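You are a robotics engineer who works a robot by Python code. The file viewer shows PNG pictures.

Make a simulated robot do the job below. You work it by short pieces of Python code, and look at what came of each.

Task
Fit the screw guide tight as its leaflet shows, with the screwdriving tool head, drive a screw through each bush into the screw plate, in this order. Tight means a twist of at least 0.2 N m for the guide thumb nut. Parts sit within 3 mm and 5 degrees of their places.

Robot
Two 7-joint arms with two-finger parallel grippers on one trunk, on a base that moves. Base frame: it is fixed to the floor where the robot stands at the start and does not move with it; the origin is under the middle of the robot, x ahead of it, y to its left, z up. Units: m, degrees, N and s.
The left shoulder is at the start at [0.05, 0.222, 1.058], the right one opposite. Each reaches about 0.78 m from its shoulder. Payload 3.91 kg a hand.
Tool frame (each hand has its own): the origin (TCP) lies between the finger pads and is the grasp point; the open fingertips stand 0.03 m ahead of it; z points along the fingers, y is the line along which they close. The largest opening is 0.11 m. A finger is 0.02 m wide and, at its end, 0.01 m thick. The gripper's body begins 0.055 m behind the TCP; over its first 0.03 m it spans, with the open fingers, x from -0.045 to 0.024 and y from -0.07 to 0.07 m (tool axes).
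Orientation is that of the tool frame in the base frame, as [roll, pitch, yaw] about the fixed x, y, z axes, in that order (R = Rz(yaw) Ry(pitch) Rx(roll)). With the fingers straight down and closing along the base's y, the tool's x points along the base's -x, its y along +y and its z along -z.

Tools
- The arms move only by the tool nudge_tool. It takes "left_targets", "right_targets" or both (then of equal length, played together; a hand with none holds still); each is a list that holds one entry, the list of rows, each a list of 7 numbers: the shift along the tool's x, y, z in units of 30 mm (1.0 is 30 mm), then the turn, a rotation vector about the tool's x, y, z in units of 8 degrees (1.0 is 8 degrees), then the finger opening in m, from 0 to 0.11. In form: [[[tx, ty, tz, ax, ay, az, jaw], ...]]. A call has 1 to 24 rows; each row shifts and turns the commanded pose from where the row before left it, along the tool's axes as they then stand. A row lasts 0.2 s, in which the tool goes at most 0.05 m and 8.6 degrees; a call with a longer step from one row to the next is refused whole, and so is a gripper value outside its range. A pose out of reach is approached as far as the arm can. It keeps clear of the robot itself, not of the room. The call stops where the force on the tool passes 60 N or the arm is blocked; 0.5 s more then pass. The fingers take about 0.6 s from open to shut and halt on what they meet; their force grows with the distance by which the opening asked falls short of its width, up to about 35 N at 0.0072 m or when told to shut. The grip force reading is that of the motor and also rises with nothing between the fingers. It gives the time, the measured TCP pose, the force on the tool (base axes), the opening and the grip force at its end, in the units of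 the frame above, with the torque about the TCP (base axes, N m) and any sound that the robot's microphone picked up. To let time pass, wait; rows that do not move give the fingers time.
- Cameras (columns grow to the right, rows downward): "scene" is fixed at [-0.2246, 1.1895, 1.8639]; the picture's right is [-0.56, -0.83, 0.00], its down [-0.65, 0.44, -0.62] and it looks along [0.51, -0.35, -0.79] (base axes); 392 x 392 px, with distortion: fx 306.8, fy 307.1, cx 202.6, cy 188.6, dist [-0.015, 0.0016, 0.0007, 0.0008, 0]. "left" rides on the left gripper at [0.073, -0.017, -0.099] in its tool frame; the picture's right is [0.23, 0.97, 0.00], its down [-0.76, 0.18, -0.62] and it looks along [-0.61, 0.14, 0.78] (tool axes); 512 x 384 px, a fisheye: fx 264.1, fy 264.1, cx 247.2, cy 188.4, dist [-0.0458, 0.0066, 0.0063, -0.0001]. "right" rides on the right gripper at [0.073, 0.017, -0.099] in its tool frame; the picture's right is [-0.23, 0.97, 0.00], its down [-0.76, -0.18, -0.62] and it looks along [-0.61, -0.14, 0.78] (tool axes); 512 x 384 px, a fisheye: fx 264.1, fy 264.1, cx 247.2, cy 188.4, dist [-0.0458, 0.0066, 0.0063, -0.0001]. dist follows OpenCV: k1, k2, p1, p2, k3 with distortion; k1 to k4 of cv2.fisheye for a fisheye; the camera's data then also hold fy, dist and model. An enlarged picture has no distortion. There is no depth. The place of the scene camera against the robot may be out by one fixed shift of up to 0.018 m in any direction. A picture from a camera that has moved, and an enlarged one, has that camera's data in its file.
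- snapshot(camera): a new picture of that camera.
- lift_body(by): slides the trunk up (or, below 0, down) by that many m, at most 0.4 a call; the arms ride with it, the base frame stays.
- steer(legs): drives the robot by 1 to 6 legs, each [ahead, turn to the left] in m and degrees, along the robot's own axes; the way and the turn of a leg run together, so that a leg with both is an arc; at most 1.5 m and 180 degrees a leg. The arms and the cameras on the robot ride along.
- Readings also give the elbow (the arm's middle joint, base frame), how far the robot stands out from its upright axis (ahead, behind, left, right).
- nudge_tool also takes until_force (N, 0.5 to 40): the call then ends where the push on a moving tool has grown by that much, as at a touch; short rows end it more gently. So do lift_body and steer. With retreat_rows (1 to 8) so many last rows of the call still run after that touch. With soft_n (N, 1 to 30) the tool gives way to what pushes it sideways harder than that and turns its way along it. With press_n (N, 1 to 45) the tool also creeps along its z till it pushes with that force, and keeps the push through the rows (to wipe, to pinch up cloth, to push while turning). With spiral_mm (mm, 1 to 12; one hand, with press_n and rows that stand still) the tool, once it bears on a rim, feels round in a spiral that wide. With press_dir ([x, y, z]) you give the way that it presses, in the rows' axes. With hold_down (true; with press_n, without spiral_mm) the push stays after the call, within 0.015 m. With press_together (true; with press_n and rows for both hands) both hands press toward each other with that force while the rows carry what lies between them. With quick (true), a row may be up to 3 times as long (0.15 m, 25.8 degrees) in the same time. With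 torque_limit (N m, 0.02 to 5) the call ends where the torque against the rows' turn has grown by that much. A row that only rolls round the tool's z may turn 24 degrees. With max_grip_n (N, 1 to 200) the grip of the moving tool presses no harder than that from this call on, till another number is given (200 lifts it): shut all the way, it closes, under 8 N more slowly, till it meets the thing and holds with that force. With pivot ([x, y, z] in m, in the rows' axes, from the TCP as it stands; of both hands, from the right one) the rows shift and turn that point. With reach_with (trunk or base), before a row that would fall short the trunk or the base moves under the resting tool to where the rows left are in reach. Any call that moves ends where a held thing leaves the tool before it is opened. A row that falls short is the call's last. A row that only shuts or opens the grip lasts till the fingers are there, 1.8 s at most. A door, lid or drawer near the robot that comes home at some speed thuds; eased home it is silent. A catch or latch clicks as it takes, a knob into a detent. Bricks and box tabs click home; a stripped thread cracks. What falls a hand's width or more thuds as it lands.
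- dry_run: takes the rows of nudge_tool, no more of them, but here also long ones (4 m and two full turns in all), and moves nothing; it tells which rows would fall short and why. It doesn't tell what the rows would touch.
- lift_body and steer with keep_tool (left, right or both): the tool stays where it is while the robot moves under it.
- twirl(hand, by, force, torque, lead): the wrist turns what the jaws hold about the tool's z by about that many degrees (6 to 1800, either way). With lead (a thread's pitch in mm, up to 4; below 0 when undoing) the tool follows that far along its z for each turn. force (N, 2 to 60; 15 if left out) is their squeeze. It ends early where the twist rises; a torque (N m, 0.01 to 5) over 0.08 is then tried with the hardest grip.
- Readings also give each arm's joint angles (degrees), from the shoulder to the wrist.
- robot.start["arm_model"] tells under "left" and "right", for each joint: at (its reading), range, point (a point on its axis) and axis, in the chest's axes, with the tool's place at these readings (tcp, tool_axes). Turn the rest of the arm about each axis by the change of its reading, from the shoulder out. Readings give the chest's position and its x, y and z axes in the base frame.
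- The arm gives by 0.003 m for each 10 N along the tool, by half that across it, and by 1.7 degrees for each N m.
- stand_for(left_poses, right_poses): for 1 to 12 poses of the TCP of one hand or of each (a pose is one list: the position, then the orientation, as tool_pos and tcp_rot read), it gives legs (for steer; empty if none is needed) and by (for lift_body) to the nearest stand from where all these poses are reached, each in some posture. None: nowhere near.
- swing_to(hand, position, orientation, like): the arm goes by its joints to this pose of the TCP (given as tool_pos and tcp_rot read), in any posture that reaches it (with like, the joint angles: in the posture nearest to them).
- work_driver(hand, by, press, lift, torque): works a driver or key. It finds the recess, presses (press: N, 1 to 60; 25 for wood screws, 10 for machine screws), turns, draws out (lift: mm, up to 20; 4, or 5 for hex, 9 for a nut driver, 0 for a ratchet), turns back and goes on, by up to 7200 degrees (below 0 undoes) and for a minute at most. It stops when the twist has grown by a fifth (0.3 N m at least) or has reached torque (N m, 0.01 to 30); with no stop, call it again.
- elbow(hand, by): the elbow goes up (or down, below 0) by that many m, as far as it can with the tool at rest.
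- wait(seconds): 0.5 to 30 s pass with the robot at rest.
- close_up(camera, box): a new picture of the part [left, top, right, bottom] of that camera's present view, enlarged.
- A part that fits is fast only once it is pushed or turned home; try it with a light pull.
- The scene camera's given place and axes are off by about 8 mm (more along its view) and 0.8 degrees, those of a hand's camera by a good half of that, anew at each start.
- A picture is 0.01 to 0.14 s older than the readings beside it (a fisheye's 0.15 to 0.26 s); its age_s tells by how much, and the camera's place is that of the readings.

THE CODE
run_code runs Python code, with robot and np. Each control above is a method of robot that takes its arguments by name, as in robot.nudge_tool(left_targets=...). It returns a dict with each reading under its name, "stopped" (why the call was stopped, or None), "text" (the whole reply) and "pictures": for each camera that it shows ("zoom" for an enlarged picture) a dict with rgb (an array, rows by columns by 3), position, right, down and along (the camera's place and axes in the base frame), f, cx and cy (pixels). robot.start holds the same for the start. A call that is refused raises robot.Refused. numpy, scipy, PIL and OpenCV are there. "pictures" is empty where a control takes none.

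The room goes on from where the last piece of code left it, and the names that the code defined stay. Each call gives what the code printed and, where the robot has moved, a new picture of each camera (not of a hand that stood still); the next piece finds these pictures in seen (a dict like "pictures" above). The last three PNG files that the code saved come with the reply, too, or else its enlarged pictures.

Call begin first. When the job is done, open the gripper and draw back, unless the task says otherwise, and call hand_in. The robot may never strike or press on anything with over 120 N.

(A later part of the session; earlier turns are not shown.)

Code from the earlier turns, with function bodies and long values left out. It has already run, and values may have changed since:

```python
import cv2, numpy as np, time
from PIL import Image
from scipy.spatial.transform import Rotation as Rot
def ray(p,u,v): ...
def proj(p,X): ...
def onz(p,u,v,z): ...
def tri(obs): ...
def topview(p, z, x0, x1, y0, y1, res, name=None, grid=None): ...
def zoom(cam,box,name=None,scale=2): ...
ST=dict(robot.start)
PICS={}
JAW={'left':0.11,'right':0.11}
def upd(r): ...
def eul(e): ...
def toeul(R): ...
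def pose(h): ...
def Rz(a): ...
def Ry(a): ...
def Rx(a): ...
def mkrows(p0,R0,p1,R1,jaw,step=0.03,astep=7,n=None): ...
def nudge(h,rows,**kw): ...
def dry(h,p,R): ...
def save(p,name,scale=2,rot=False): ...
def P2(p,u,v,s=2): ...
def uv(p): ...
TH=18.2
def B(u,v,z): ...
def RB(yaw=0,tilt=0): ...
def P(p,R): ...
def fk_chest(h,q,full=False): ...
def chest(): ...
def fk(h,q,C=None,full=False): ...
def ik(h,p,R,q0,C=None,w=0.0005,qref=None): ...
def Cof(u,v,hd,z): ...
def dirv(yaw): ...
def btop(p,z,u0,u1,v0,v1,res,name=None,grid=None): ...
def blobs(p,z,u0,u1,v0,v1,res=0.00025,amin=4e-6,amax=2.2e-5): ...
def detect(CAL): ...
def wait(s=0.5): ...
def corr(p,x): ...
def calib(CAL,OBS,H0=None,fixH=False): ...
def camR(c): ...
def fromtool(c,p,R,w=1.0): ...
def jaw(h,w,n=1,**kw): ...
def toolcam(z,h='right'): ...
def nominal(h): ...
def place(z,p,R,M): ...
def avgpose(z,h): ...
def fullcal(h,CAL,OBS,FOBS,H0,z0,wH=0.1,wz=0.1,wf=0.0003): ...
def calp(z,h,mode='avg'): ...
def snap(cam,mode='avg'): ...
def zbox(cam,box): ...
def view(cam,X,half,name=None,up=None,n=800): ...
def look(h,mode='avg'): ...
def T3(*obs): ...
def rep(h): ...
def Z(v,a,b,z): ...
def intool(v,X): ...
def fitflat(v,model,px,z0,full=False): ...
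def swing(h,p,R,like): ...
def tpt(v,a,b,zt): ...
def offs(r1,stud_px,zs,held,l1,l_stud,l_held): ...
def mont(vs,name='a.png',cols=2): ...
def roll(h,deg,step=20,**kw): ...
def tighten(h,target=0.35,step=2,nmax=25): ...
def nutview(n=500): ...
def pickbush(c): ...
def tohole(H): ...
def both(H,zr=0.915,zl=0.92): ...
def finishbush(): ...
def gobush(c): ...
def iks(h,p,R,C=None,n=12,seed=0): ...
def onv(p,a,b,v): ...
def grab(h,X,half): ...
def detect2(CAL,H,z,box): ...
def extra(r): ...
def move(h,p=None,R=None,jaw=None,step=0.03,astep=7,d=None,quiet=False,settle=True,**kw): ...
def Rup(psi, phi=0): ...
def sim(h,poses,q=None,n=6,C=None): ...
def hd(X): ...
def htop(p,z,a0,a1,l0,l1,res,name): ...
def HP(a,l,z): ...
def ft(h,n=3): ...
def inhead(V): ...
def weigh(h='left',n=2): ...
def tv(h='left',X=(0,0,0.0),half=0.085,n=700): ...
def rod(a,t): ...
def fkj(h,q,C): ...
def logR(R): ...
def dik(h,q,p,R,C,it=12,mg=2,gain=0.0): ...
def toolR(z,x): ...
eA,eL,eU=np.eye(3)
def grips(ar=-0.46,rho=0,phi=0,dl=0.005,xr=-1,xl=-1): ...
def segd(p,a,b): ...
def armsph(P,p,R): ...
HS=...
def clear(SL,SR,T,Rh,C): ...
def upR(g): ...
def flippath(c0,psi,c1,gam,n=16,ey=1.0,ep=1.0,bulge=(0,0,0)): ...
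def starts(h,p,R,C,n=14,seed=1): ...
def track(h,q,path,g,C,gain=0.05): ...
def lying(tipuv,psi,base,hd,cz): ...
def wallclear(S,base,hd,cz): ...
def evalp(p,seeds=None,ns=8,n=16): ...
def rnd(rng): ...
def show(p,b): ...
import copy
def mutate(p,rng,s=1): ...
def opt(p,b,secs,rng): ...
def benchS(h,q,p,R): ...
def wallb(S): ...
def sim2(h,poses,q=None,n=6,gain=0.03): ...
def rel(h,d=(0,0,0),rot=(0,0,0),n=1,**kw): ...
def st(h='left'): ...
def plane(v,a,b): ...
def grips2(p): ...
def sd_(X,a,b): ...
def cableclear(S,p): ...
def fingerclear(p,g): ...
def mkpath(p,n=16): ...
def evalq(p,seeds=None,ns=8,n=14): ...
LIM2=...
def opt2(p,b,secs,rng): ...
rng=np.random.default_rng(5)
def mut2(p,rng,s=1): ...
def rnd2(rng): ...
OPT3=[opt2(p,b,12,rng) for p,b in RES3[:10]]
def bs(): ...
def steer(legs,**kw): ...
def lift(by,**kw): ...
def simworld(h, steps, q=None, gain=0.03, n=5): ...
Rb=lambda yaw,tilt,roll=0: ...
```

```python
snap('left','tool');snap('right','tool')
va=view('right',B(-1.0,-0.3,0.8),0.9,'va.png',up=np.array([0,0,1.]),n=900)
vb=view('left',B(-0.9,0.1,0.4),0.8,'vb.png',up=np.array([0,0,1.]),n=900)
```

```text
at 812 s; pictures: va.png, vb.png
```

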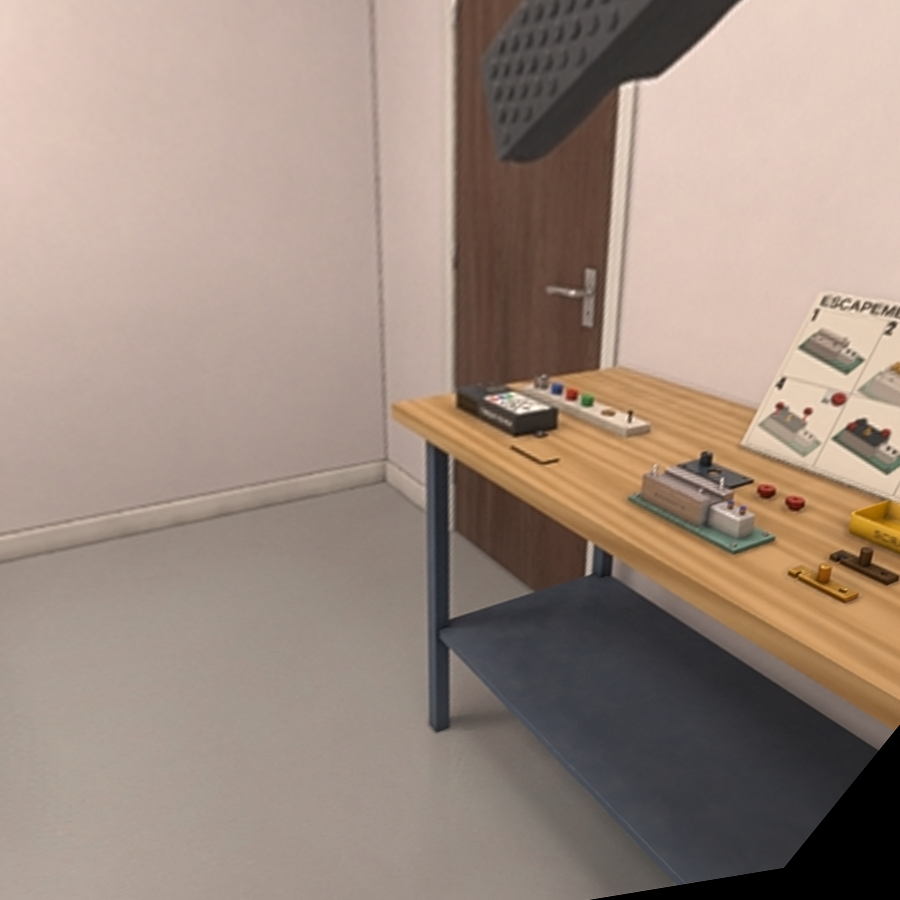

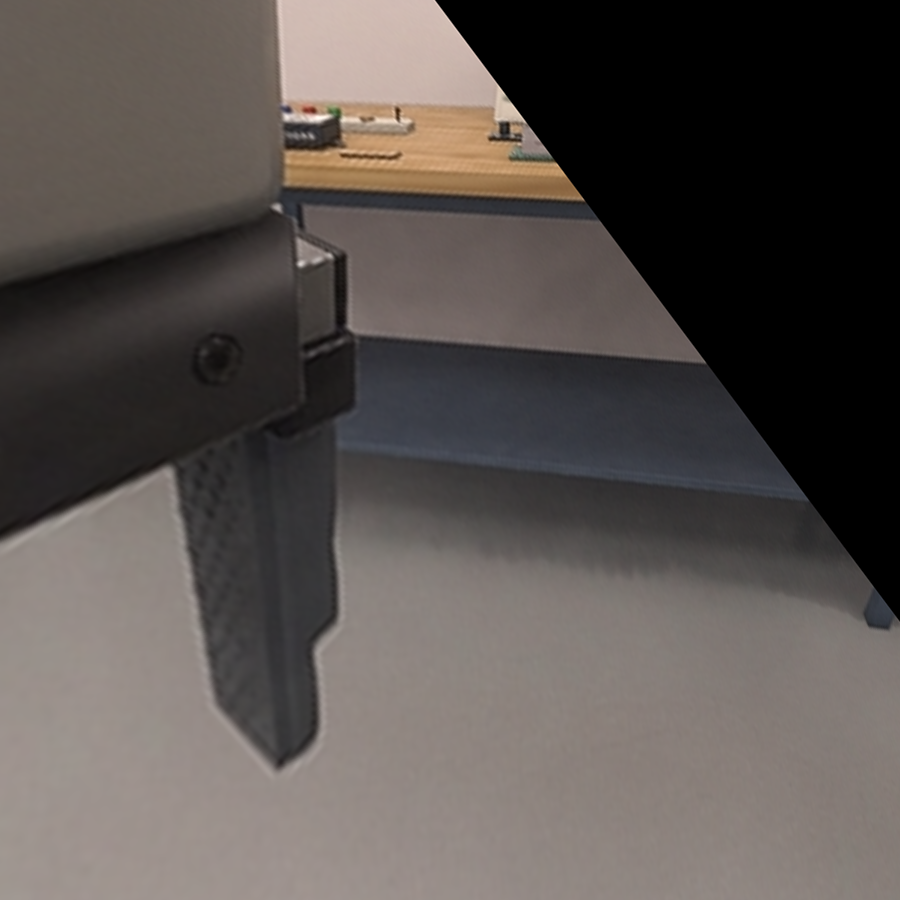

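```python
print(Z(va,440,731,0),Z(vb,878,628,0),Z(va,386,484,0))
for z in (0.8,0.85,0.9): print(z,Z(va,392,402,z),Z(va,899,690,z))
```

```text
[-1.0383 -0.4158  0.    ] [-1.0333  0.9537  0.    ] [-1.5976 -1.9282  0.    ]
0.8 [-1.0421 -0.6543  0.8   ] [-1.0528  0.5862  0.8   ]
0.85 [-0.9715 -0.5034  0.85  ] [-0.9812  0.6191  0.85  ]
0.9 [-0.9009 -0.3526  0.9   ] [-0.9096  0.6519  0.9   ]
at 812 s; pictures: none, as the robot has not moved
```

```python
steer([[0.39,0],[0,89]],until_force=10)
LIM2.update(ar=(-0.448,-0.435),phi=(-10,22),phr=(14,19),zt=(-0.25,-0.15),hd=(10,68))
TIPR=(0.912,0.925)
OPT4=[]
for i in (0,1,2,4):
    p,b=OPT3[i];p=mut2(p,rng,0.001);b2=evalq(p,{'left':b[1]['Q'][0],'right':b[2]['Q'][0]})
    if b2: OPT4.append(opt2(p,b2,35,rng))
OPT4.sort(key=lambda x:-x[1][0])
for p,b in OPT4: show(p,b);print('   ',b[6].round(2))
```

```text
base [-0.2176  0.7271] hd -89.0 chest z 1.2226 elL [0.073 0.933 1.07 ] elR [-0.628  0.483  1.35 ] L [0.275 0.747 1.024] R [-0.304  0.235  1.348]
score 1.19 {'tip': [0.912, 1.075], 'psi': -8.552, 'base': [0.165, 0.626], 'hd': 64.034, 'cz': 1.082, 'r': 0.669, 'b': 14.409, 'zt': -0.225, 'gam': -122.698, 'ey': 0.822, 'ep': 1.511, 'bul': [-0.086, 0.039, -0.017], 'ar': -0.448, 'rho': 22.912, 'phi': 22.0, 'dl': 0.008, 'xr': -1, 'xl': 1, 'phr': 15.788, 'af': 0} 
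   mg 23 23 jump 10 18 cl [0.119 0.106 0.131] wall 0.046 
   L [  98.    1. -123.   65.  -90.   38.   -5.] [ 135.    4. -123.   52. -104.   78. -106.] R [  90.   35. -106.   51.  -96.   77.  -89.] [  75.    0.  -82.   70. -137.   21.   32.]
    [1.16 1.16 1.36 2.37 2.66 1.64 1.15 1.72 5.8  1.98]
score 1.12 {'tip': [0.912, 1.08], 'psi': -6.563, 'base': [0.153, 0.696], 'hd': 67.078, 'cz': 1.007, 'r': 0.636, 'b': 17.828, 'zt': -0.233, 'gam': -115.554, 'ey': 0.61, 'ep': 1.119, 'bul': [0.016, 0.034, -0.036], 'ar': -0.448, 'rho': 23.786, 'phi': 22.0, 'dl': 0.008, 'xr': -1, 'xl': -1, 'phr': 16.553, 'af': 0} 
   mg 22 24 jump 21 14 cl [0.162 0.106 0.157] wall 0.044 
   L [  98.   -0. -102.   78.   73.  -60.    8.] [ 135.   13. -114.   66.   66.  -91.  -99.] R [ 105.   57. -111.   77.  -97.   84.  -87.] [  77.    1.  -86.   76. -134.   19.   32.]
    [1.11 1.21 1.18 3.24 2.66 1.96 1.09 1.16 6.   1.4 ]
score 1.07 {'tip': [0.912, 1.076], 'psi': -7.91, 'base': [0.163, 0.605], 'hd': 65.464, 'cz': 1.037, 'r': 0.615, 'b': 20.185, 'zt': -0.21, 'gam': -114.504, 'ey': 1.557, 'ep': 1.241, 'bul': [-0.019, 0.032, -0.013], 'ar': -0.448, 'rho': 25.506, 'phi': 22.0, 'dl': 0.008, 'xr': -1, 'xl': -1, 'phr': 19.0, 'af': 0} 
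   mg 22 21 jump 9 15 cl [0.158 0.106 0.142] wall 0.042 
   L [ 102.   -0. -122.   63.   93.  -41.  -10.] [ 145.   15. -123.   73.   76.  -87.  -98.] R [  89.   35.  -94.   49. -107.   86.  -91.] [  72.   -2.  -77.   81. -133.   32.   24.]
    [1.09 1.06 1.49 3.15 2.64 1.77 1.04 1.97 5.84 2.23]
score 0.98 {'tip': [0.912, 1.07], 'psi': -10.85, 'base': [0.165, 0.705], 'hd': 68.0, 'cz': 1.097, 'r': 0.616, 'b': 15.565, 'zt': -0.25, 'gam': -99.611, 'ey': 1.079, 'ep': 1.8, 'bul': [0.046, 0.063, 0.038], 'ar': -0.445, 'rho': 29.016, 'phi': 22.0, 'dl': 0.008, 'xr': -1, 'xl': 1, 'phr': 19.0, 'af': 0} 
   mg 19 19 jump 12 11 cl [0.108 0.106 0.119] wall 0.038 
   L [  94.   -4. -117.   75. -116.   45.   13.] [ 136.    1. -125.   59. -104.   96.  -91.] R [  90.   59. -106.   82.   74.  -79.  106.] [ 68.  10. -75.  79.  98. -30. 147.]
    [0.95 0.97 1.63 2.16 2.64 1.49 0.95 1.72 4.46 1.72]
at 833 s; pictures: scene, right, left
```

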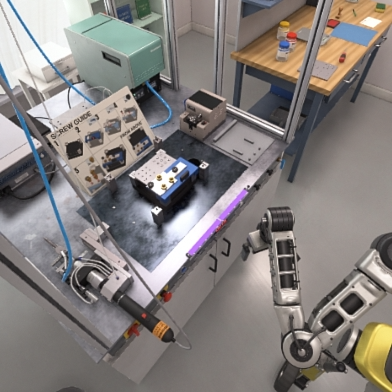

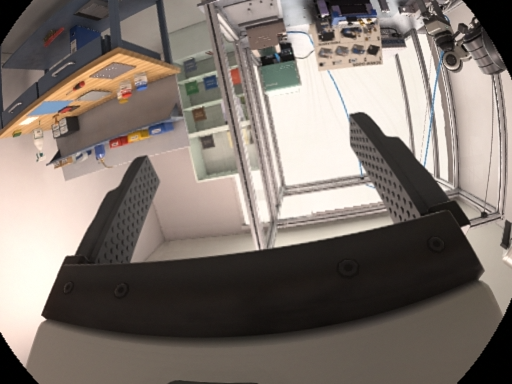

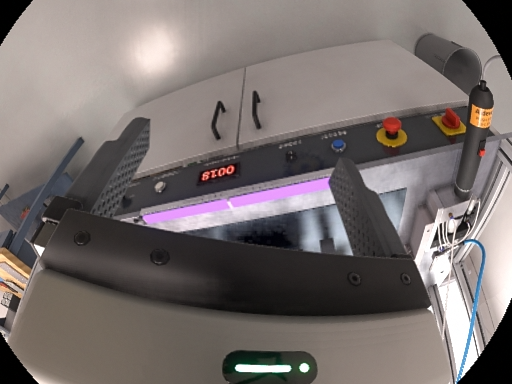

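```python
PL,BL=OPT4[0]
def boxd(X,lo,hi): return np.linalg.norm(np.maximum(0,np.maximum(np.array(lo)-X,X-np.array(hi))),axis=1)
BOX={'lwall':((0.505,1.195,0),(2,1.3,2)),'rwall':((0.505,-0.1,0),(2,0.061,2)),'leaf':((0.96,0.48,0),(1.15,0.91,1.02)),'fix':((0.64,0.45,0),(0.96,0.81,0.93)),'pres':((0.79,0.13,0),(1.0,0.35,0.97)),'bench':((0.46,0,0),(2,1.25,0.80)),'roof':((0.5,0,1.78),(2,1.25,2))}
def roomclear(X,r): return {k:(boxd(X,*b)-r).min() for k,b in BOX.items()}
path=BL[5]
for i in range(len(path)):
    T,Rh=path[i];H=HS[:,:3]@Rh.T+T
    X=np.vstack([H,BL[1]['S'][i][0],BL[2]['S'][i][0]]);r=np.concatenate([HS[:,3],BL[1]['S'][i][1],BL[2]['S'][i][1]])
    s=''
    for hd_ in range(-20,71,10):
        c=roomclear(X@Rz(hd_).T+[*PL['base'],1.238],r);k=min(c,key=c.get);s+=' %4d%-2s'%(c[k]*1000,k[:2])
    print('%2d pitch %2d yaw %4d tipz %.3f'%(i,np.degrees(np.arcsin(min(1,-Rh[2,0]))),np.degrees(np.arctan2(-Rh[0,1],Rh[1,1])),T[2]+1.238),s)
print(' '*31+''.join('%7d'%h for h in range(-20,71,10)))
print(np.hstack([BL[1]['Q'],BL[2]['Q']]).round(0).astype(int))
```

```text
0 pitch  0 yaw  -72 tipz 0.982   -15rw  -23pr  -18pr  -10pr  -16le  -15le   -6le   -6le   32lw  -35lw
 1 pitch  1 yaw  -78 tipz 0.992    -6rw   -2pr   -3pr   16pr   22le   -6le   -4le   26le   44lw  -28lw
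 2 pitch  4 yaw  -82 tipz 0.996    -6rw   18pr    9pr   21pr   43fi   38le   43fi   42lw   44lw  -21lw
 3 pitch  8 yaw  -86 tipz 0.995    10rw   39pr   30pr   29pr   53fi   53fi   35lw   33lw   43lw   -1lw
 4 pitch 13 yaw  -90 tipz 0.992    53rw   56pr   52pr   51pr   60fi   37lw   25lw   30lw   39lw    6lw
 5 pitch 18 yaw  -94 tipz 0.987    96rw   70pr   72fi   59fi   57fi   14lw   21lw   31lw   33lw   25lw
 6 pitch 25 yaw  -97 tipz 0.980   115pr   87pr   77fi   52fi   52fi   -2lw   12lw   32lw   32lw   48lw
 7 pitch 31 yaw -100 tipz 0.973   122pr   94fi   56fi   47fi   47fi  -14lw    4lw   32lw   37lw   56lw
 8 pitch 38 yaw -104 tipz 0.967   116fi   81fi   43fi   43fi   43fi  -19lw    0lw   30lw   44lw   73lw
 9 pitch 46 yaw -107 tipz 0.963   105fi   46fi   41fi   41fi   41fi  -18lw   -7lw   26lw   44lw   94lw
10 pitch 54 yaw -110 tipz 0.961    68fi   41fi   41fi   41fi   41fi  -10lw  -17lw   18lw   49lw  118lw
11 pitch 62 yaw -113 tipz 0.964    47fi   46fi   46fi   46fi   46fi    4lw  -23lw    0lw   58lw  145lw
12 pitch 71 yaw -116 tipz 0.973    55fi   55fi   55fi   55fi   80fi   24lw  -23lw  -13lw   71lw  173lw
13 pitch 80 yaw -119 tipz 0.989    72fi   72fi   72fi   77fi  138lw   49lw  -23lw  -21lw   81lw  187lw
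14 pitch 90 yaw -122 tipz 1.013    96fi   96fi   96fi  124ro  124ro   55lw  -17lw  -20lw   73lw  175lw
15 pitch 90 yaw -122 tipz 0.983    66fi   66fi   66fi  111fi  128lw   55lw  -17lw  -20lw   73lw  175lw
                                   -20    -10      0     10     20     30     40     50     60     70
[[  98    1 -123   65  -90   38   -5   90   35 -106   51  -96   77  -89]
 [ 102   10 -121   74  -88   39  -15   94   40 -106   69  -96   82  -72]
 [ 105   16 -120   79  -84   44  -25   95   43 -105   80  -94   85  -60]
 [ 109   21 -118   81  -81   49  -34   96   44 -103   88  -91   86  -49]
 [ 113   24 -117   82  -78   56  -42   96   44 -101   94  -88   85  -40]
 [ 116   25 -116   81  -77   63  -50   95   43  -98   99  -85   82  -31]
 [ 120   25 -115   78  -76   70  -58   94   42  -96  103  -84   78  -23]
 [ 123   24 -115   74  -77   76  -66   93   40  -94  105  -84   72  -15]
 [ 126   21 -115   69  -78   81  -73   92   38  -93  107  -86   65   -7]
 [ 129   18 -115   64  -80   84  -81   90   34  -91  107  -90   58    0]
 [ 131   14 -116   58  -84   87  -89   89   29  -90  105  -96   51    8]
 [ 132   10 -117   53  -88   87  -96   87   24  -89  101 -104   44   16]
 [ 134    7 -119   48  -92   86 -103   85   18  -88   95 -114   38   23]
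 [ 134    4 -120   45  -97   83 -109   82   10  -85   85 -124   31   29]
 [ 135    1 -122   43 -102   78 -112   79    1  -81   71 -134   23   32]
 [ 135    4 -123   52 -104   78 -106   75    0  -82   70 -137   21   32]]
at 833 s; pictures: none, as the robot has not moved
```

```python
PL=copy.deepcopy(PL);PL['bul']=(-0.086,0.039,0.012);PL['r']=0.655
BL=evalq(PL,{'left':BL[1]['Q'][0],'right':BL[2]['Q'][0]});show(PL,BL);print(BL[6].round(2))
GP=grips2(PL)
def handpose(h,T,Rh,g=None):
    g=(g or GP)[h];return T+Rh@g[0],Rh@g[1]
def toW(T,Rh):
    c,Rc=chest();return c+Rc@T,Rc@Rh
T,Rh=toW(*BL[5][0])
for h in('right','left'): print(h,uv(handpose(h,T,Rh)[0]))
try:
    swing('right',*handpose('right',T,Rh),BL[2]['Q'][0])
except robot.Refused as e: print(e)
bs()
```

```text
score 1.10 {'tip': [0.912, 1.075], 'psi': -8.552, 'base': [0.165, 0.626], 'hd': 64.034, 'cz': 1.082, 'r': 0.655, 'b': 14.409, 'zt': -0.225, 'gam': -122.698, 'ey': 0.822, 'ep': 1.511, 'bul': [-0.086, 0.039, 0.012], 'ar': -0.448, 'rho': 22.912, 'phi': 22.0, 'dl': 0.008, 'xr': -1, 'xl': 1, 'phr': 15.788, 'af': 0} 
   mg 24 21 jump 10 18 cl [0.119 0.106 0.131] wall 0.046 
   L [  98.    1. -123.   65.  -91.   39.   -5.] [ 137.    6. -122.   57. -104.   80. -103.] R [  90.   35. -106.   51.  -96.   77.  -89.] [  75.    2.  -82.   75. -143.   23.   38.]
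[1.21 1.07 1.34 2.37 2.66 1.64 1.15 1.72 5.8  2.09]
right [-0.5779  0.1277  0.976 ]
left [-0.2509  0.1376  0.9732]
[]
right t 840.1 uvz [-0.5772  0.1283  0.9758] ypr [-161.6  -15.9    0.3] F [-0.1  0.5  0.2] M [-0.01 -0.02  0.  ] w 0.1098 gf 0.1 q [  89   36 -104   52  -98   78  -88]
base [-0.2176  0.7271] hd -89.0 chest z 1.223 elL [0.073 0.933 1.071] elR [-0.592  0.422  1.215] L [0.275 0.747 1.024] R [-0.577  0.128  0.976]
at 840 s; pictures: scene, right
```

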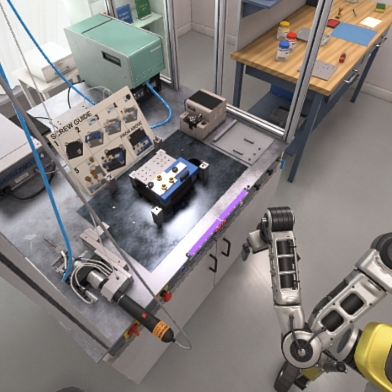

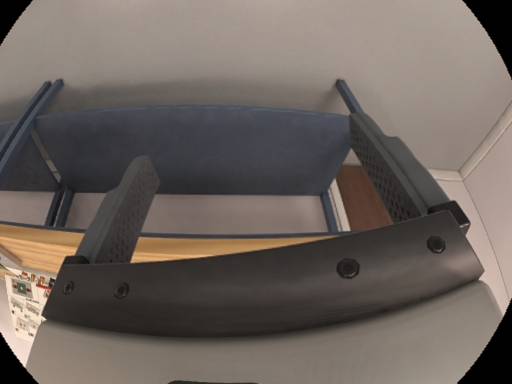

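```python
def jpath(h,q1,n=10):
    q0=np.array(ST[h+'_joint angles'],float)
    for s in np.linspace(0,1,n+1):
        x,Rr,P,J=fkj(h,q0+(np.array(q1)-q0)*s,chest());S=armsph(P,x,Rr);X=S[0]@Rz(TH);c=roomclear(np.vstack([X,uv(x+0.03*Rr[:,2])]),np.append(S[1],0.05));k=min(c,key=c.get)
        print('%.1f'%s,uv(x).round(2),uv(P[3]).round(2),k,round(c[k],3))
jpath('left',BL[1]['Q'][0])
```

```text
0.0 [0.28 0.75 1.02] [0.08 0.93 1.07] bench 0.215
0.1 [0.29 0.65 0.93] [0.07 0.88 1.  ] bench 0.141
0.2 [0.27 0.51 0.86] [0.06 0.81 0.96] bench 0.138
0.3 [0.21 0.36 0.86] [0.06 0.73 0.93] bench 0.198
0.4 [0.11 0.21 0.93] [0.05 0.64 0.93] bench 0.316
0.5 [-0.04  0.12  1.05] [0.03 0.57 0.95] bench 0.381
0.6 [-0.21  0.12  1.16] [0.02 0.5  0.99] bench 0.406
0.7 [-0.36  0.19  1.2 ] [0.02 0.45 1.04] bench 0.438
0.8 [-0.45  0.27  1.12] [0.01 0.41 1.11] bench 0.477
0.9 [-0.41  0.25  1.01] [0.   0.39 1.18] bench 0.523
1.0 [-0.25  0.14  0.97] [0.   0.39 1.25] rwall 0.531
at 840 s; pictures: none, as the robot has not moved
```

```python
T,Rh=toW(*BL[5][0])
try:
    swing('left',*handpose('left',T,Rh),BL[1]['Q'][0])
except robot.Refused as e: print(e)
bs();rep('right')
```

```text
[]
left t 847.5 uvz [-0.2514  0.1377  0.9745] ypr [  9.5  20.1 -24.7] F [ 0.  -0.2  0.1] M [-0.02 -0.02 -0.01] w 0.1102 gf 0.1 q [  97    2 -120   66  -93   40   -6]
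base [-0.2176  0.7271] hd -89.0 chest z 1.2222 elL [0.007 0.388 1.25 ] elR [-0.59   0.42   1.217] L [-0.251  0.138  0.974] R [-0.577  0.128  0.976]
right t 847.5 uvz [-0.5771  0.1283  0.9756] ypr [-161.6  -15.9    0.4] F [0.1 0.1 0.2] M [0.   0.01 0.06] w 0.1098 gf 0.1 q [  90   36 -104   52  -98   78  -88]
at 847 s; pictures: scene, left
```

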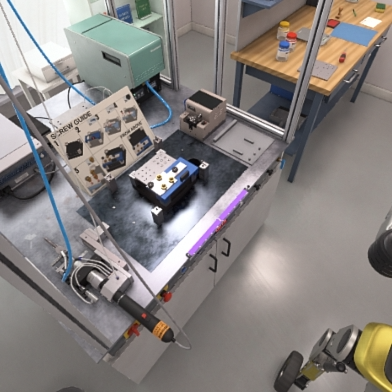

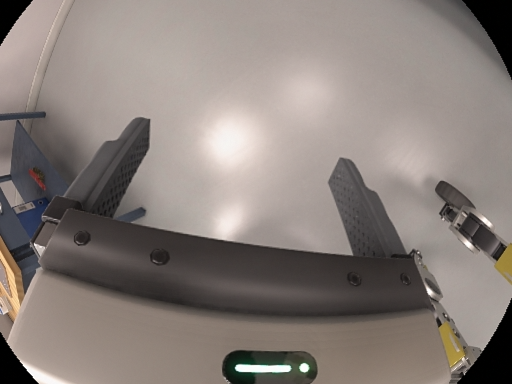

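```python
from scipy.linalg import expm,logm
def M4(p,R): M=np.eye(4);M[:3,:3]=R;M[:3,3]=p;return M
inv=np.linalg.inv
def torow(D,jw):
    return [float(x) for x in D[:3,3]/0.03]+[float(x) for x in np.degrees(Rot.from_matrix(D[:3,:3]).as_rotvec())/8]+[float(jw)]
def hm(h): return M4(*pose(h))
GC={};GM={}
def headnow():
    # head pose from both measured hands
    A=[];Bq=[];W=[]
    for h in('right','left'):
        M=hm(h)
        for d,w in (((0,0,0),1),((0.05,0,0),0.3),((0,0.05,0),0.3),((0,0,0.05),0.3),((-0.05,0,0),0.3),((0,-0.05,0),0.3),((0,0,-0.05),0.3)):
            A.append((GM[h]@[*d,1])[:3]);Bq.append((M@[*d,1])[:3]);W.append(w if h=='right' or w==1 else 0.1*w)
    A,Bq,W=map(np.array,(A,Bq,W));ca=W@A/W.sum();cb=W@Bq/W.sum()
    R=Rot.align_vectors(Bq-cb,A-ca,W)[0].as_matrix();return M4(cb-R@ca,R)
def duorows(D,corr=None,v=0.010,w=2.0,nmin=1):
    Lg=np.real(logm(D));ang=np.degrees(np.linalg.norm(Rot.from_matrix(D[:3,:3]).as_rotvec()))
    dist=max(np.linalg.norm((inv(GC[h])@D@GC[h])[:3,3]) for h in GC)
    n=int(max(nmin,np.ceil(dist/v),np.ceil(ang/w)))
    wt=np.ones(n) if n<3 else np.array([0.5]+[1]*(n-1)+[0.5]);wt=wt/wt.sum();rows={h:[] for h in GC};G=dict(GC)
    for x in wt:
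        d=expm(Lg*x)
        for h in GC:
            G1=G[h]@expm(np.real(logm(corr[h]))*x) if corr and h in corr else G[h]
            rows[h].append(torow(inv(G[h])@d@G1,JAW[h]));G[h]=G1
    return rows,G
def duo(D,corr=None,**kw):
    rows,G=duorows(D,corr,**kw);assert len(rows['left'])<=24,len(rows['left'])
    r=upd(robot.nudge_tool(left_targets=[rows['left']],right_targets=[rows['right']]));GC.update(G);ex=extra(r)
    if r['stopped'] or ex: print('NOTE',r['stopped'],[e[:300] for e in ex])
    return r
def relerr():
    E=inv(inv(GM['right'])@GM['left'])@inv(hm('right'))@hm('left');return (GM['left'][:3,:3]@E[:3,3]*1000).round(1),np.degrees(GM['left'][:3,:3]@Rot.from_matrix(E[:3,:3]).as_rotvec()).round(1)
def qs(): return 'L%s R%s'%(np.round(ST['left_joint angles']).astype(int),np.round(ST['right_joint angles']).astype(int))
H0=M4(*toW(*BL[5][0]))
for h in('left','right'): GC[h]=inv(H0)@hm(h);GM[h]=GC[h].copy()
NP=28;PATH=[M4(*x) for x in mkpath(PL,NP)];CW=M4(*chest());REH=[]
for i in range(2,15,2):
    r=duo(inv(PATH[i-2])@PATH[i]);wait(0.5)
    print(i,qs(),'cz %.3f'%ST['chest position'][2],*relerr(),'tiperr',((headnow()-CW@PATH[i])[:3,3]*1000).round(0));REH.append((i,ST['left_joint angles'],ST['right_joint angles']))
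    if r['stopped']: break
```

```text
2 L[ 102   10 -120   74  -88   41  -15] R[  93   41 -104   70  -97   84  -72] cz 1.219 [-1.1  1.4 -0.2] [ 0.6 -0.1  0.3] tiperr [-1.  1. -0.]
4 L[ 106   17 -118   79  -84   46  -25] R[  96   43 -104   81  -94   87  -60] cz 1.222 [-0.  -1.1 -0.4] [ 0.1  0.2 -0.1] tiperr [ 0. -2.  0.]
6 L[ 110   22 -116   82  -81   52  -34] R[  97   44 -101   89  -90   89  -49] cz 1.222 [-1.8 -0.2  0.7] [ 0.2 -0.1 -0. ] tiperr [-1. -1. -1.]
8 L[ 114   24 -114   82  -78   59  -42] R[ 98  45 -98  95 -86  88 -39] cz 1.222 [-3.8 -2.1 -3.3] [ 0.5 -0.   0.4] tiperr [-1. -2.  1.]
10 L[ 118   26 -113   80  -76   67  -51] R[ 97  44 -96 100 -84  86 -30] cz 1.222 [-3.6  1.   0.4] [0.2 0.  0.2] tiperr [ 0. -1.  0.]
12 L[ 122   25 -113   77  -75   73  -58] R[ 96  43 -93 104 -82  82 -22] cz 1.224 [-0.7 -1.7 -1.4] [ 0.2 -0.  -0.2] tiperr [ 1. -3.  2.]
14 L[ 126   23 -114   72  -75   79  -67] R[ 97  41 -93 107 -81  75 -14] cz 1.222 [-0.2 -2.   0.4] [0.  0.4 0.6] tiperr [ 0. -1.  3.]
at 863 s; pictures: scene, right, left
```

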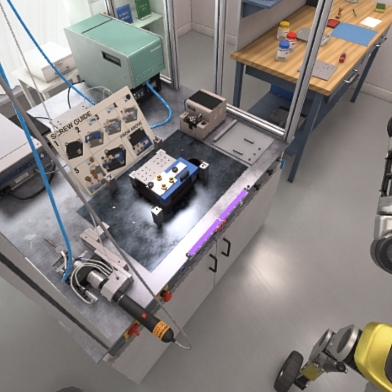

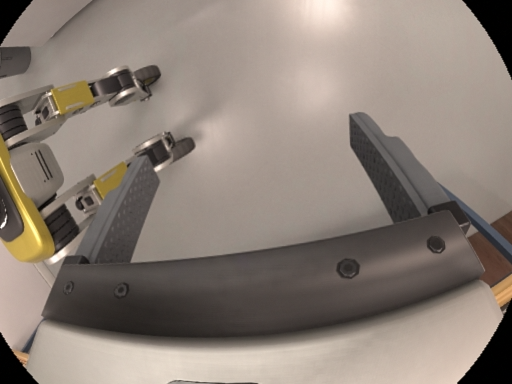

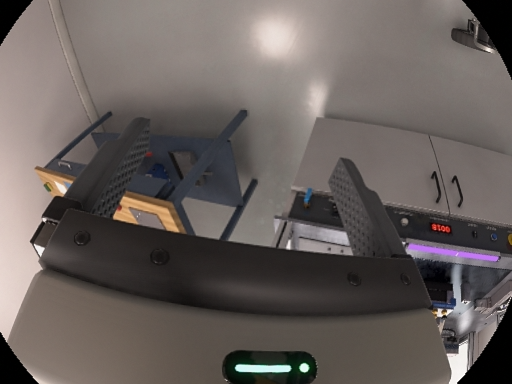

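```python
for i in range(16,29,2):
    r=duo(inv(PATH[i-2])@PATH[i]);wait(0.5)
    print(i,qs(),'cz %.3f'%ST['chest position'][2],*relerr(),'tiperr',((headnow()-CW@PATH[i])[:3,3]*1000).round(0));REH.append((i,ST['left_joint angles'],ST['right_joint angles']))
    if r['stopped']: break
jaw('right',0.048,2);jaw('left',0.039,2);wait(0.5)
pr=snap('right','tool');Hn=headnow()
im=cv2.resize(pr['rgb'],None,fx=2,fy=2,interpolation=cv2.INTER_CUBIC)
for a in (0,-0.01,-0.03,-0.05,0.02):
    q=proj(pr,[(Hn@[a,0,0,1])[:3]])[0];cv2.circle(im,(int(q[0]*2),int(q[1]*2)),4,(255,0,0) if a==0 else (0,255,0),-1)
Image.fromarray(im).save('r.png');bs()
```

```text
16 L[ 128   20 -114   67  -76   84  -75] R[ 95  38 -91 108 -83  68  -6] cz 1.222 [ 0.2 -3.8  0.5] [0.2 0.1 0.1] tiperr [ 2. -4. -0.]
18 L[ 131   17 -114   62  -79   87  -83] R[ 93  34 -89 108 -88  61   2] cz 1.222 [ 0.1 -3.9 -1.8] [0.2 0.1 0.2] tiperr [-0. -3.  2.]
20 L[ 133   13 -115   56  -83   89  -91] R[ 91  30 -88 107 -95  54  10] cz 1.222 [ 0.1 -2.2 -0.1] [0.2 0.  0.1] tiperr [-0. -0.  2.]
22 L[ 134   10 -116   52  -86   89  -98] R[  89   25  -87  104 -104   48   18] cz 1.222 [ 0.1 -2.6 -1.2] [ 0.1 -0.1  0.2] tiperr [-1. -1.  2.]
24 L[ 136    7 -118   49  -91   87 -103] R[  86   18  -87   98 -114   41   26] cz 1.221 [ 1.1  1.5 -2.6] [0.1 0.2 0. ] tiperr [-3.  2. -0.]
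26 L[ 137    4 -122   48  -94   83 -108] R[  83   11  -85   89 -126   34   33] cz 1.223 [ 0.9 -1.8  1.9] [0.3 0.3 0.3] tiperr [-0. -1.  1.]
28 L[ 138    3 -124   49 -100   79 -109] R[  78    2  -80   75 -138   27   36] cz 1.223 [ 0.1 -4.   2.4] [0.  0.2 0.3] tiperr [-0. -3. -0.]
base [-0.2176  0.7271] hd -89.0 chest z 1.2228 elL [0.006 0.474 1.435] elR [-0.421  0.385  1.163] L [-0.047  0.106  1.447] R [0.    0.186 1.135]
at 881 s; pictures: scene, right, left, r.png
```

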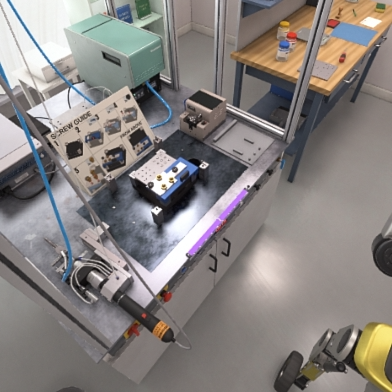

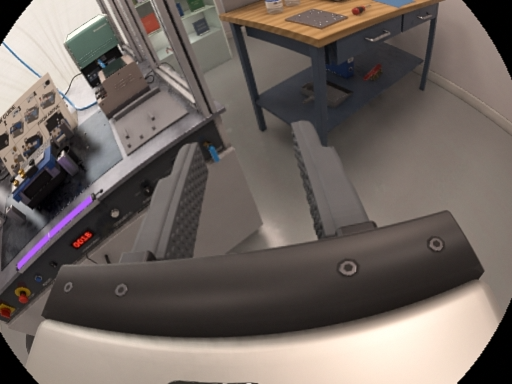

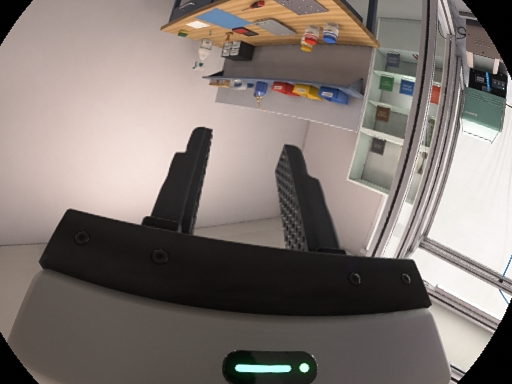

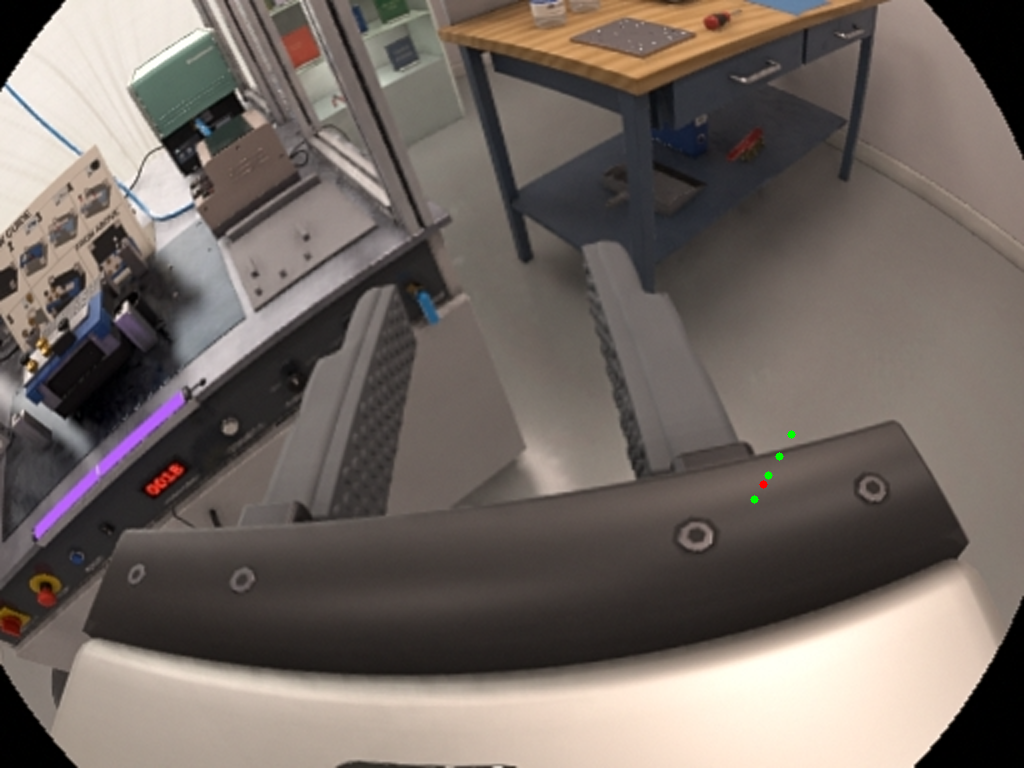

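```python
Mt=hm('right')
for phr in (16,20,24,28,32):
  for dl in (0.010,0.016):
    z=-eU*np.cos(np.radians(phr))+eA*np.sin(np.radians(phr))
    a0=-0.1475+0.01/np.cos(np.radians(phr))+0.018*np.tan(np.radians(phr))
    G=M4(np.array([a0,-0.097,0])-z*dl,toolR(z,-eA));Hh=Mt@inv(G)
    q=proj(pr,[(Hh@[a,0,0,1])[:3] for a in(0,0.015,-0.03)])*2
    print(phr,dl,'a0 %.4f'%a0,q.round(0).tolist(),'edge y at that x: %.0f'%(470-(q[0,0]-660)*0.205))
# scene camera line of sight to the bush past arms and head
cam=np.array([0.158,1.2,1.864])
T,Rh=BL[5][-1]
X0=np.vstack([HS[:-2,:3]@Rh.T+T,BL[1]['S'][-1][0],BL[2]['S'][-1][0],[[0,0,0.2],[0,0,0.35],[0.05,0.222,0]]]);r0=np.concatenate([HS[:-2,3],BL[1]['S'][-1][1],BL[2]['S'][-1][1],[0.1,0.1,0.07]])
for hd_ in(-30,-20,-10,0,10):
    X=(X0-T)@Rz(hd_).T+[0.76,0.68,0.93];d=sd_(X,np.array([0.76,0.68,0.92]),cam)-r0;print(hd_,d.min().round(3),d.argmin(),np.sort(d)[:4].round(3),np.argsort(d)[:4])
```

```text
16 0.01 a0 -0.1319 [[764.0, 484.0], [757.0, 496.0], [781.0, 456.0]] edge y at that x: 449
16 0.016 a0 -0.1319 [[760.0, 475.0], [753.0, 487.0], [776.0, 445.0]] edge y at that x: 450
20 0.01 a0 -0.1303 [[760.0, 465.0], [752.0, 476.0], [777.0, 439.0]] edge y at that x: 450
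20 0.016 a0 -0.1303 [[756.0, 456.0], [749.0, 467.0], [772.0, 429.0]] edge y at that x: 450
24 0.01 a0 -0.1285 [[756.0, 446.0], [748.0, 456.0], [773.0, 422.0]] edge y at that x: 450
24 0.016 a0 -0.1285 [[752.0, 437.0], [745.0, 447.0], [768.0, 412.0]] edge y at that x: 451
28 0.01 a0 -0.1266 [[752.0, 427.0], [745.0, 436.0], [770.0, 405.0]] edge y at that x: 451
28 0.016 a0 -0.1266 [[748.0, 418.0], [741.0, 427.0], [765.0, 396.0]] edge y at that x: 452
32 0.01 a0 -0.1245 [[749.0, 408.0], [741.0, 416.0], [768.0, 389.0]] edge y at that x: 452
32 0.016 a0 -0.1245 [[745.0, 399.0], [737.0, 408.0], [763.0, 380.0]] edge y at that x: 453
-30 -0.054 15 [-0.054  0.002  0.012  0.014] [15 33 34 10]
-20 -0.002 15 [-0.002 -0.     0.001  0.025] [15 10 11 33]
-10 -0.025 11 [-0.025 -0.008  0.049  0.054] [11 10 33 34]
0 -0.009 11 [-0.009 -0.004  0.073  0.073] [11 10 33 34]
10 0.009 10 [0.009 0.017 0.091 0.095] [10 11 34 33]
at 881 s; pictures: none, as the robot has not moved
```

```python
def grips2(p):
    g=grips(p['ar'],p['rho'],p['phi'],p['dl'],p['xr'],p['xl']);t=np.radians(p['phr'])
    z=-eU*np.cos(t)+eA*np.sin(t);a0=-0.147+0.01/np.cos(t)+0.018*np.tan(t)
    g['right']=(np.array([a0,-0.097,0])-z*0.011,toolR(z,p['xr']*eA));return g
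P5=copy.deepcopy(PL);P5['phr']=26
LIM2.update(phr=(26,26.01),r=(0.63,0.67),hd=(50,66),zt=(-0.24,-0.2))
B5=evalq(P5,{'left':BL[1]['Q'][0],'right':BL[2]['Q'][0]});show(P5,B5);print(B5[6].round(2))
P6,B6=opt2(P5,B5,40,rng);show(P6,B6);print(B6[6].round(2))
print(np.hstack([B6[1]['Q'],B6[2]['Q']]).round(0).astype(int))
```

```text
score 1.11 {'tip': [0.912, 1.075], 'psi': -8.552, 'base': [0.165, 0.626], 'hd': 64.034, 'cz': 1.082, 'r': 0.655, 'b': 14.409, 'zt': -0.225, 'gam': -122.698, 'ey': 0.822, 'ep': 1.511, 'bul': [-0.086, 0.039, 0.012], 'ar': -0.448, 'rho': 22.912, 'phi': 22.0, 'dl': 0.008, 'xr': -1, 'xl': 1, 'phr': 26, 'af': 0} 
   mg 24 22 jump 10 16 cl [0.115 0.102 0.132] wall 0.046 
   L [  98.    1. -122.   65.  -91.   39.   -5.] [ 137.    6. -122.   57. -104.   80. -103.] R [  91.   35. -111.   56. -104.   77.  -81.] [  82.    0.  -87.   72. -125.   30.   30.]
[1.22 1.08 1.46 2.31 2.55 1.65 1.15 1.71 5.8  2.09]
score 1.27 {'tip': [0.912, 1.078], 'psi': -7.229, 'base': [0.155, 0.628], 'hd': 59.876, 'cz': 1.073, 'r': 0.634, 'b': 13.122, 'zt': -0.24, 'gam': -126.398, 'ey': 0.869, 'ep': 1.56, 'bul': [-0.054, 0.047, -0.008], 'ar': -0.448, 'rho': 19.335, 'phi': 21.982, 'dl': 0.008, 'xr': -1, 'xl': 1, 'phr': 26.0, 'af': 0} 
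   mg 25 26 jump 13 15 cl [0.118 0.102 0.13 ] wall 0.050 
   L [  99.    7. -120.   69.  -90.   42.   -3.] [ 138.    6. -121.   63. -105.   82.  -98.] R [  92.   26. -114.   47. -100.   74.  -87.] [  82.    3.  -90.   79. -138.   33.   46.]
[1.26 1.28 1.51 2.37 2.55 1.63 1.24 1.39 6.03 2.03]
[[  99    7 -120   69  -90   42   -3   92   26 -114   47 -100   74  -87]
 [ 101   14 -118   74  -86   44  -15   96   30 -114   62  -99   81  -73]
 [ 104   20 -116   76  -82   49  -27   98   31 -112   71  -97   86  -62]
 [ 106   23 -114   76  -78   55  -37   99   31 -109   77  -93   89  -52]
 [ 110   25 -113   74  -76   62  -46  100   31 -107   83  -89   89  -43]
 [ 113   25 -112   71  -75   69  -55   99   31 -104   87  -86   88  -34]
 [ 116   23 -112   67  -75   76  -63   99   31 -101   91  -83   85  -26]
 [ 119   21 -112   62  -76   81  -71   98   30  -99   94  -82   81  -17]
 [ 122   18 -112   57  -78   86  -78   97   29  -96   97  -83   75   -9]
 [ 125   14 -113   53  -81   88  -86   95   27  -95   98  -85   68   -1]
 [ 127   11 -114   49  -85   90  -92   94   24  -94   99  -90   60    7]
 [ 130    8 -115   48  -89   90  -98   92   20  -93   97  -97   53   16]
 [ 133    5 -117   48  -93   88 -102   91   15  -93   94 -107   46   25]
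 [ 136    4 -119   52  -98   86 -104   89   10  -92   89 -119   39   36]
 [ 139    4 -120   57 -103   83 -104   85    3  -89   80 -134   34   44]
 [ 138    6 -121   63 -105   82  -98   82    3  -90   79 -138   33   46]]
at 881 s; pictures: none, as the robot has not moved
```

```python
PL,BL=P5,B5;GP=grips2(PL)
Gn=M4(*GP['right']);cr=inv(GC['right'])@Gn
duo(np.eye(4),{'right':cr},nmin=5);wait(0.5);GM['right']=GC['right'].copy();print(qs())
for i in range(26,-1,-2):
    r=duo(inv(PATH[i+2])@PATH[i]);wait(0.5)
    print(i,qs(),'cz %.3f'%ST['chest position'][2],*relerr(),'tiperr',((headnow()-CW@PATH[i])[:3,3]*1000).round(0))
    if r['stopped']: break
```

```text
L[ 138    3 -124   49 -100   79 -109] R[  85    0  -85   72 -121   32   28]
26 L[ 137    4 -122   49  -95   83 -107] R[  87    8  -87   85 -112   41   25] cz 1.224 [ 1.5 -2.5 -0.2] [0.1 0.  0.3] tiperr [ 0. -1.  1.]
24 L[ 136    6 -119   49  -90   87 -104] R[  89   15  -87   94 -104   49   20] cz 1.224 [ 2.  -1.2 -2.2] [-0.3 -0.1 -0.1] tiperr [-1. -0.  1.]
22 L[ 134   10 -117   53  -86   88  -97] R[ 92  21 -89  99 -97  56  15] cz 1.227 [-0.5 -4.1 -1.2] [-0.  -0.   0.3] tiperr [-1. -2.  2.]
20 L[ 132   14 -115   57  -83   88  -90] R[ 94  26 -90 103 -90  63   9] cz 1.227 [-1.7  0.4  0.1] [ 0.2 -0.  -0. ] tiperr [ 0. -0.  0.]
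18 L[ 130   17 -114   62  -80   87  -83] R[ 95  30 -90 104 -86  71   2] cz 1.227 [-1.8 -1.4 -3.6] [-0.2 -0.1  0.3] tiperr [-1. -0.  3.]
16 L[ 128   21 -113   67  -78   84  -75] R[ 96  33 -92 105 -84  78  -4] cz 1.227 [-1.7 -0.1 -0.8] [-0.1  0.2  0.1] tiperr [-0. -0.  1.]
14 L[ 124   24 -112   73  -77   80  -66] R[ 97  36 -95 104 -83  83 -12] cz 1.231 [-0.8 -2.5 -1.1] [0.2 0.1 0.2] tiperr [ 0. -2.  1.]
12 L[ 120   26 -111   78  -77   74  -58] R[ 98  38 -97 102 -84  88 -19] cz 1.231 [-2.3 -2.5 -3.6] [ 0.2 -0.4  0.2] tiperr [-0. -1.  2.]
10 L[ 118   26 -113   80  -76   67  -51] R[ 99  40 -99  99 -87  92 -27] cz 1.226 [-4.1  0.7  0.2] [ 0.2  0.2 -0.2] tiperr [ 1. -1.  0.]
8 L[ 113   25 -114   82  -79   60  -43] R[  98   40 -102   95  -91   93  -36] cz 1.230 [-1.   1.   1.4] [ 0.1 -0.4 -0.2] tiperr [-0.  1. -2.]
6 L[ 108   22 -114   82  -83   53  -34] R[  98   41 -105   90  -96   92  -45] cz 1.230 [ 0.6 -1.9 -0.8] [-0.1 -0.5  0.2] tiperr [-1.  1.  1.]
4 L[ 104   18 -116   80  -87   47  -24] R[  96   40 -107   82 -101   90  -55] cz 1.230 [-0.8 -1.6  0.7] [ 0.2 -0.2  0. ] tiperr [ 1. -0. -1.]
2 L[  99   11 -117   74  -92   43  -15] R[  94   38 -109   72 -104   85  -66] cz 1.230 [-2.5 -2.1  0.9] [ 0.4 -0.1  0.3] tiperr [-1.  0. -2.]
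0 L[  95    3 -118   66  -96   41   -5] R[  90   34 -109   56 -106   77  -81] cz 1.230 [-0.8  1.6  2.6] [ 0.6 -0.1 -0.2] tiperr [-1.  1. -2.]
at 914 s; pictures: scene, right, left
```

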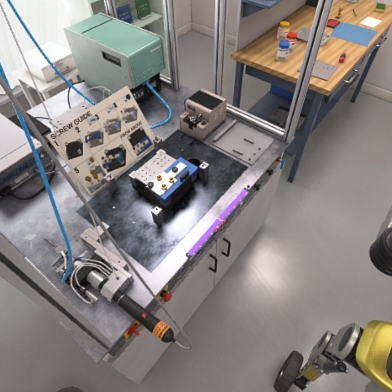

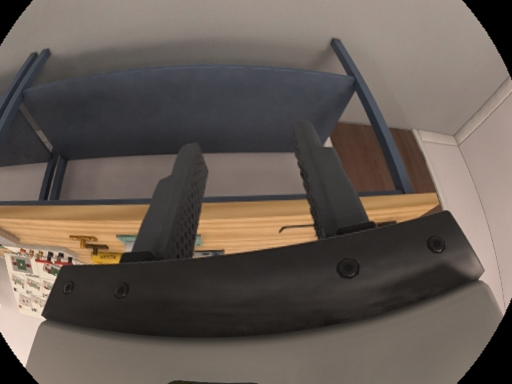

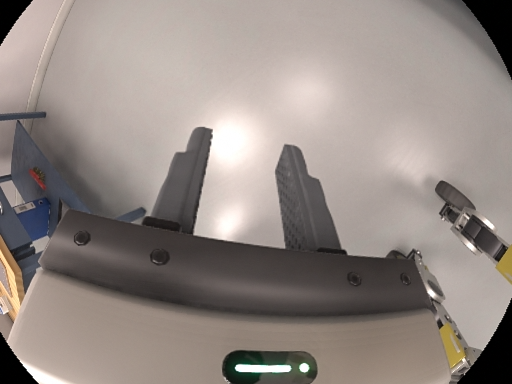

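```python
QL0=np.array(ST['left_joint angles']);QR0=np.array(ST['right_joint angles'])
c,Rc=chest()
for h,d in (('left',(-0.16,0.06,0.05)),('left',(-0.2,0.12,0.05)),('right',(-0.2,0.05,0.08))):
    p,R=pose(h);print(h,d,(Rc.T@(p-c)).round(3));sim2(h,[(p+Rc@np.array(d),R)])
for bv,hd_ in((0.626,64),(0.66,62),(0.68,60)):
    P=copy.deepcopy(PL);P['base']=(0.165,bv);P['hd']=hd_
    b=evalq(P,{'left':QL0,'right':QR0});print(bv,hd_,b[6].round(2),b[1]['Q'][0].round(0),b[2]['Q'][0].round(0))
    simworld('right',[((0.165,bv),hd_,1.082,(0.62,1.079,0.93),Rb(0,0)),((0.165,bv),hd_,1.082,(0.625,1.079,0.835),Rb(0,0)),((0.165,bv),hd_,1.082,(0.56,1.106,0.84),Rb(-8.5,0))],q=QR0)
print(Rb(0,0))
```

```text
left (-0.16, 0.06, 0.05) [ 0.592 -0.043 -0.254]
[ 111.   22. -121.  118. -117.   50.   32.] elbow [0.105 0.421 1.323] wall 0.694 err 0.0000
left (-0.2, 0.12, 0.05) [ 0.592 -0.043 -0.254]
[ 114.   35. -125.  132. -124.   52.   34.] elbow [0.164 0.452 1.325] wall 0.675 err 0.0001
right (-0.2, 0.05, 0.08) [ 0.598 -0.377 -0.255]
[ 106.   62. -109.  121. -106.   99.  -51.] elbow [-0.691  0.52   1.266] wall 1.099 err 0.0001
0.626 64 [1.2  1.03 1.46 2.31 2.55 1.69 1.15 1.7  5.8  2.09] [  95.    3. -118.   66.  -96.   42.   -6.] [  91.   35. -109.   57. -106.   78.  -81.]
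[ 96.  20. -96.  44. -83.  91. -92.] el [0.588 0.792 1.11 ] wr [0.62  1.079 1.12 ] wall 0.035 err 0.0002
[ 87.  20. -98.  42. -85.  82. -94.] el [0.585 0.796 1.064] wr [0.625 1.079 1.025] wall 0.035 err 0.0000
[ 87.  12. -98.  41. -85.  83. -79.] el [0.555 0.82  1.066] wr [0.56  1.106 1.03 ] wall 0.010 err 0.0000
0.66 62 [1.22 1.03 1.57 2.31 2.55 1.67 1.15 1.48 5.8  2.09] [  98.    5. -120.   76. -102.   42.    7.] [  92.   39. -110.   65. -107.   78.  -78.]
[ 97.  26. -96.  56. -83.  91. -88.] el [0.612 0.79  1.113] wr [0.62  1.079 1.12 ] wall 0.035 err 0.0001
[ 88.  25. -98.  54. -86.  81. -89.] el [0.611 0.794 1.068] wr [0.625 1.079 1.025] wall 0.035 err 0.0000
[ 88.  18. -98.  55. -86.  82. -73.] el [0.584 0.821 1.07 ] wr [0.56  1.106 1.03 ] wall 0.010 err 0.0002
0.68 60 [1.24 1.03 1.58 2.31 2.55 1.65 1.15 1.22 5.8  2.09] [ 101.    7. -122.   82. -105.   42.   15.] [  92.   39. -110.   69. -108.   78.  -77.]
[ 97.  27. -96.  61. -83.  91. -86.] el [0.62  0.79  1.114] wr [0.62  1.079 1.12 ] wall 0.035 err 0.0001
[ 88.  26. -99.  59. -87.  81. -87.] el [0.619 0.794 1.069] wr [0.625 1.079 1.025] wall 0.035 err 0.0000
[ 88.  19. -98.  60. -87.  82. -71.] el [0.594 0.822 1.071] wr [0.56  1.106 1.03 ] wall 0.010 err 0.0001
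[[-1.  0.  0.]
 [ 0.  1.  0.]
 [ 0.  0. -1.]]
at 914 s; pictures: none, as the robot has not moved
```

```python
c,Rc=chest()
for h,d,w in (('left',(-0.16,0.06,0.05),0.07),('right',(-0.2,0.05,0.10),0.11)):
    p,R=pose(h);move(h,p+Rc@np.array(d),R,jaw=w)
b,h_=bs()
tgt=np.array([0.165,0.66]);pre=tgt-0.40*np.array([np.cos(np.radians(63)),np.sin(np.radians(63))]);print(pre)
steer([[b[1]-pre[1],0],[0,-h_]]);b,h_=bs()
steer([[pre[0]-b[0],0]]);b,h_=bs()
a=np.degrees(np.arctan2(*(tgt-b)[::-1]));print(a)
steer([[0,a-h_]],until_force=8)
```

```text
left t 915.7 uvz [-0.1937  0.2985  1.0253] ypr [  9.5  20.1 -24.6] F [-0.1 -0.1  0.2] M [-0.01 -0.03 -0.03] w 0.0698 gf 0.1 q [ 112   22 -121  118 -116   50   31]
right t 918.3 uvz [-0.5387  0.3266  1.0766] ypr [-161.8  -26.    -0.5] F [-0.1 -0.   0.2] M [0.   0.   0.02] w 0.1098 gf 0.1 q [ 108   62 -107  120 -103  102  -52]
base [-0.2176  0.7271] hd -89.0 chest z 1.2262 elL [0.106 0.424 1.322] elR [-0.69   0.522  1.269] L [-0.194  0.299  1.025] R [-0.539  0.327  1.077]
[-0.0166  0.3036]
base [-0.2079  0.3095] hd 0.3 chest z 1.2267 elL [0.106 0.626 1.322] elR [-0.005 -0.167  1.268] L [0.227 0.327 1.025] R [ 0.194 -0.016  1.076]
base [-0.2079  0.3095] hd 0.3 chest z 1.2267 elL [0.106 0.626 1.322] elR [-0.005 -0.167  1.268] L [0.227 0.327 1.025] R [ 0.194 -0.016  1.076]
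base [-0.023   0.3065] hd 0.6 chest z 1.2262 elL [0.291 0.63  1.324] elR [ 0.181 -0.165  1.266] L [0.412 0.331 1.024] R [ 0.38  -0.013  1.076]
base [-0.023   0.3065] hd 0.6 chest z 1.2262 elL [0.291 0.63  1.324] elR [ 0.181 -0.165  1.266] L [0.412 0.331 1.024] R [ 0.38  -0.013  1.076]
61.99161562097447
base [-0.0215  0.3112] hd 61.8 chest z 1.2262 elL [-0.151  0.74   1.324] elR [0.495 0.266 1.266] L [0.168 0.701 1.025] R [0.455 0.508 1.076]
at 936 s; pictures: scene, right, left
```

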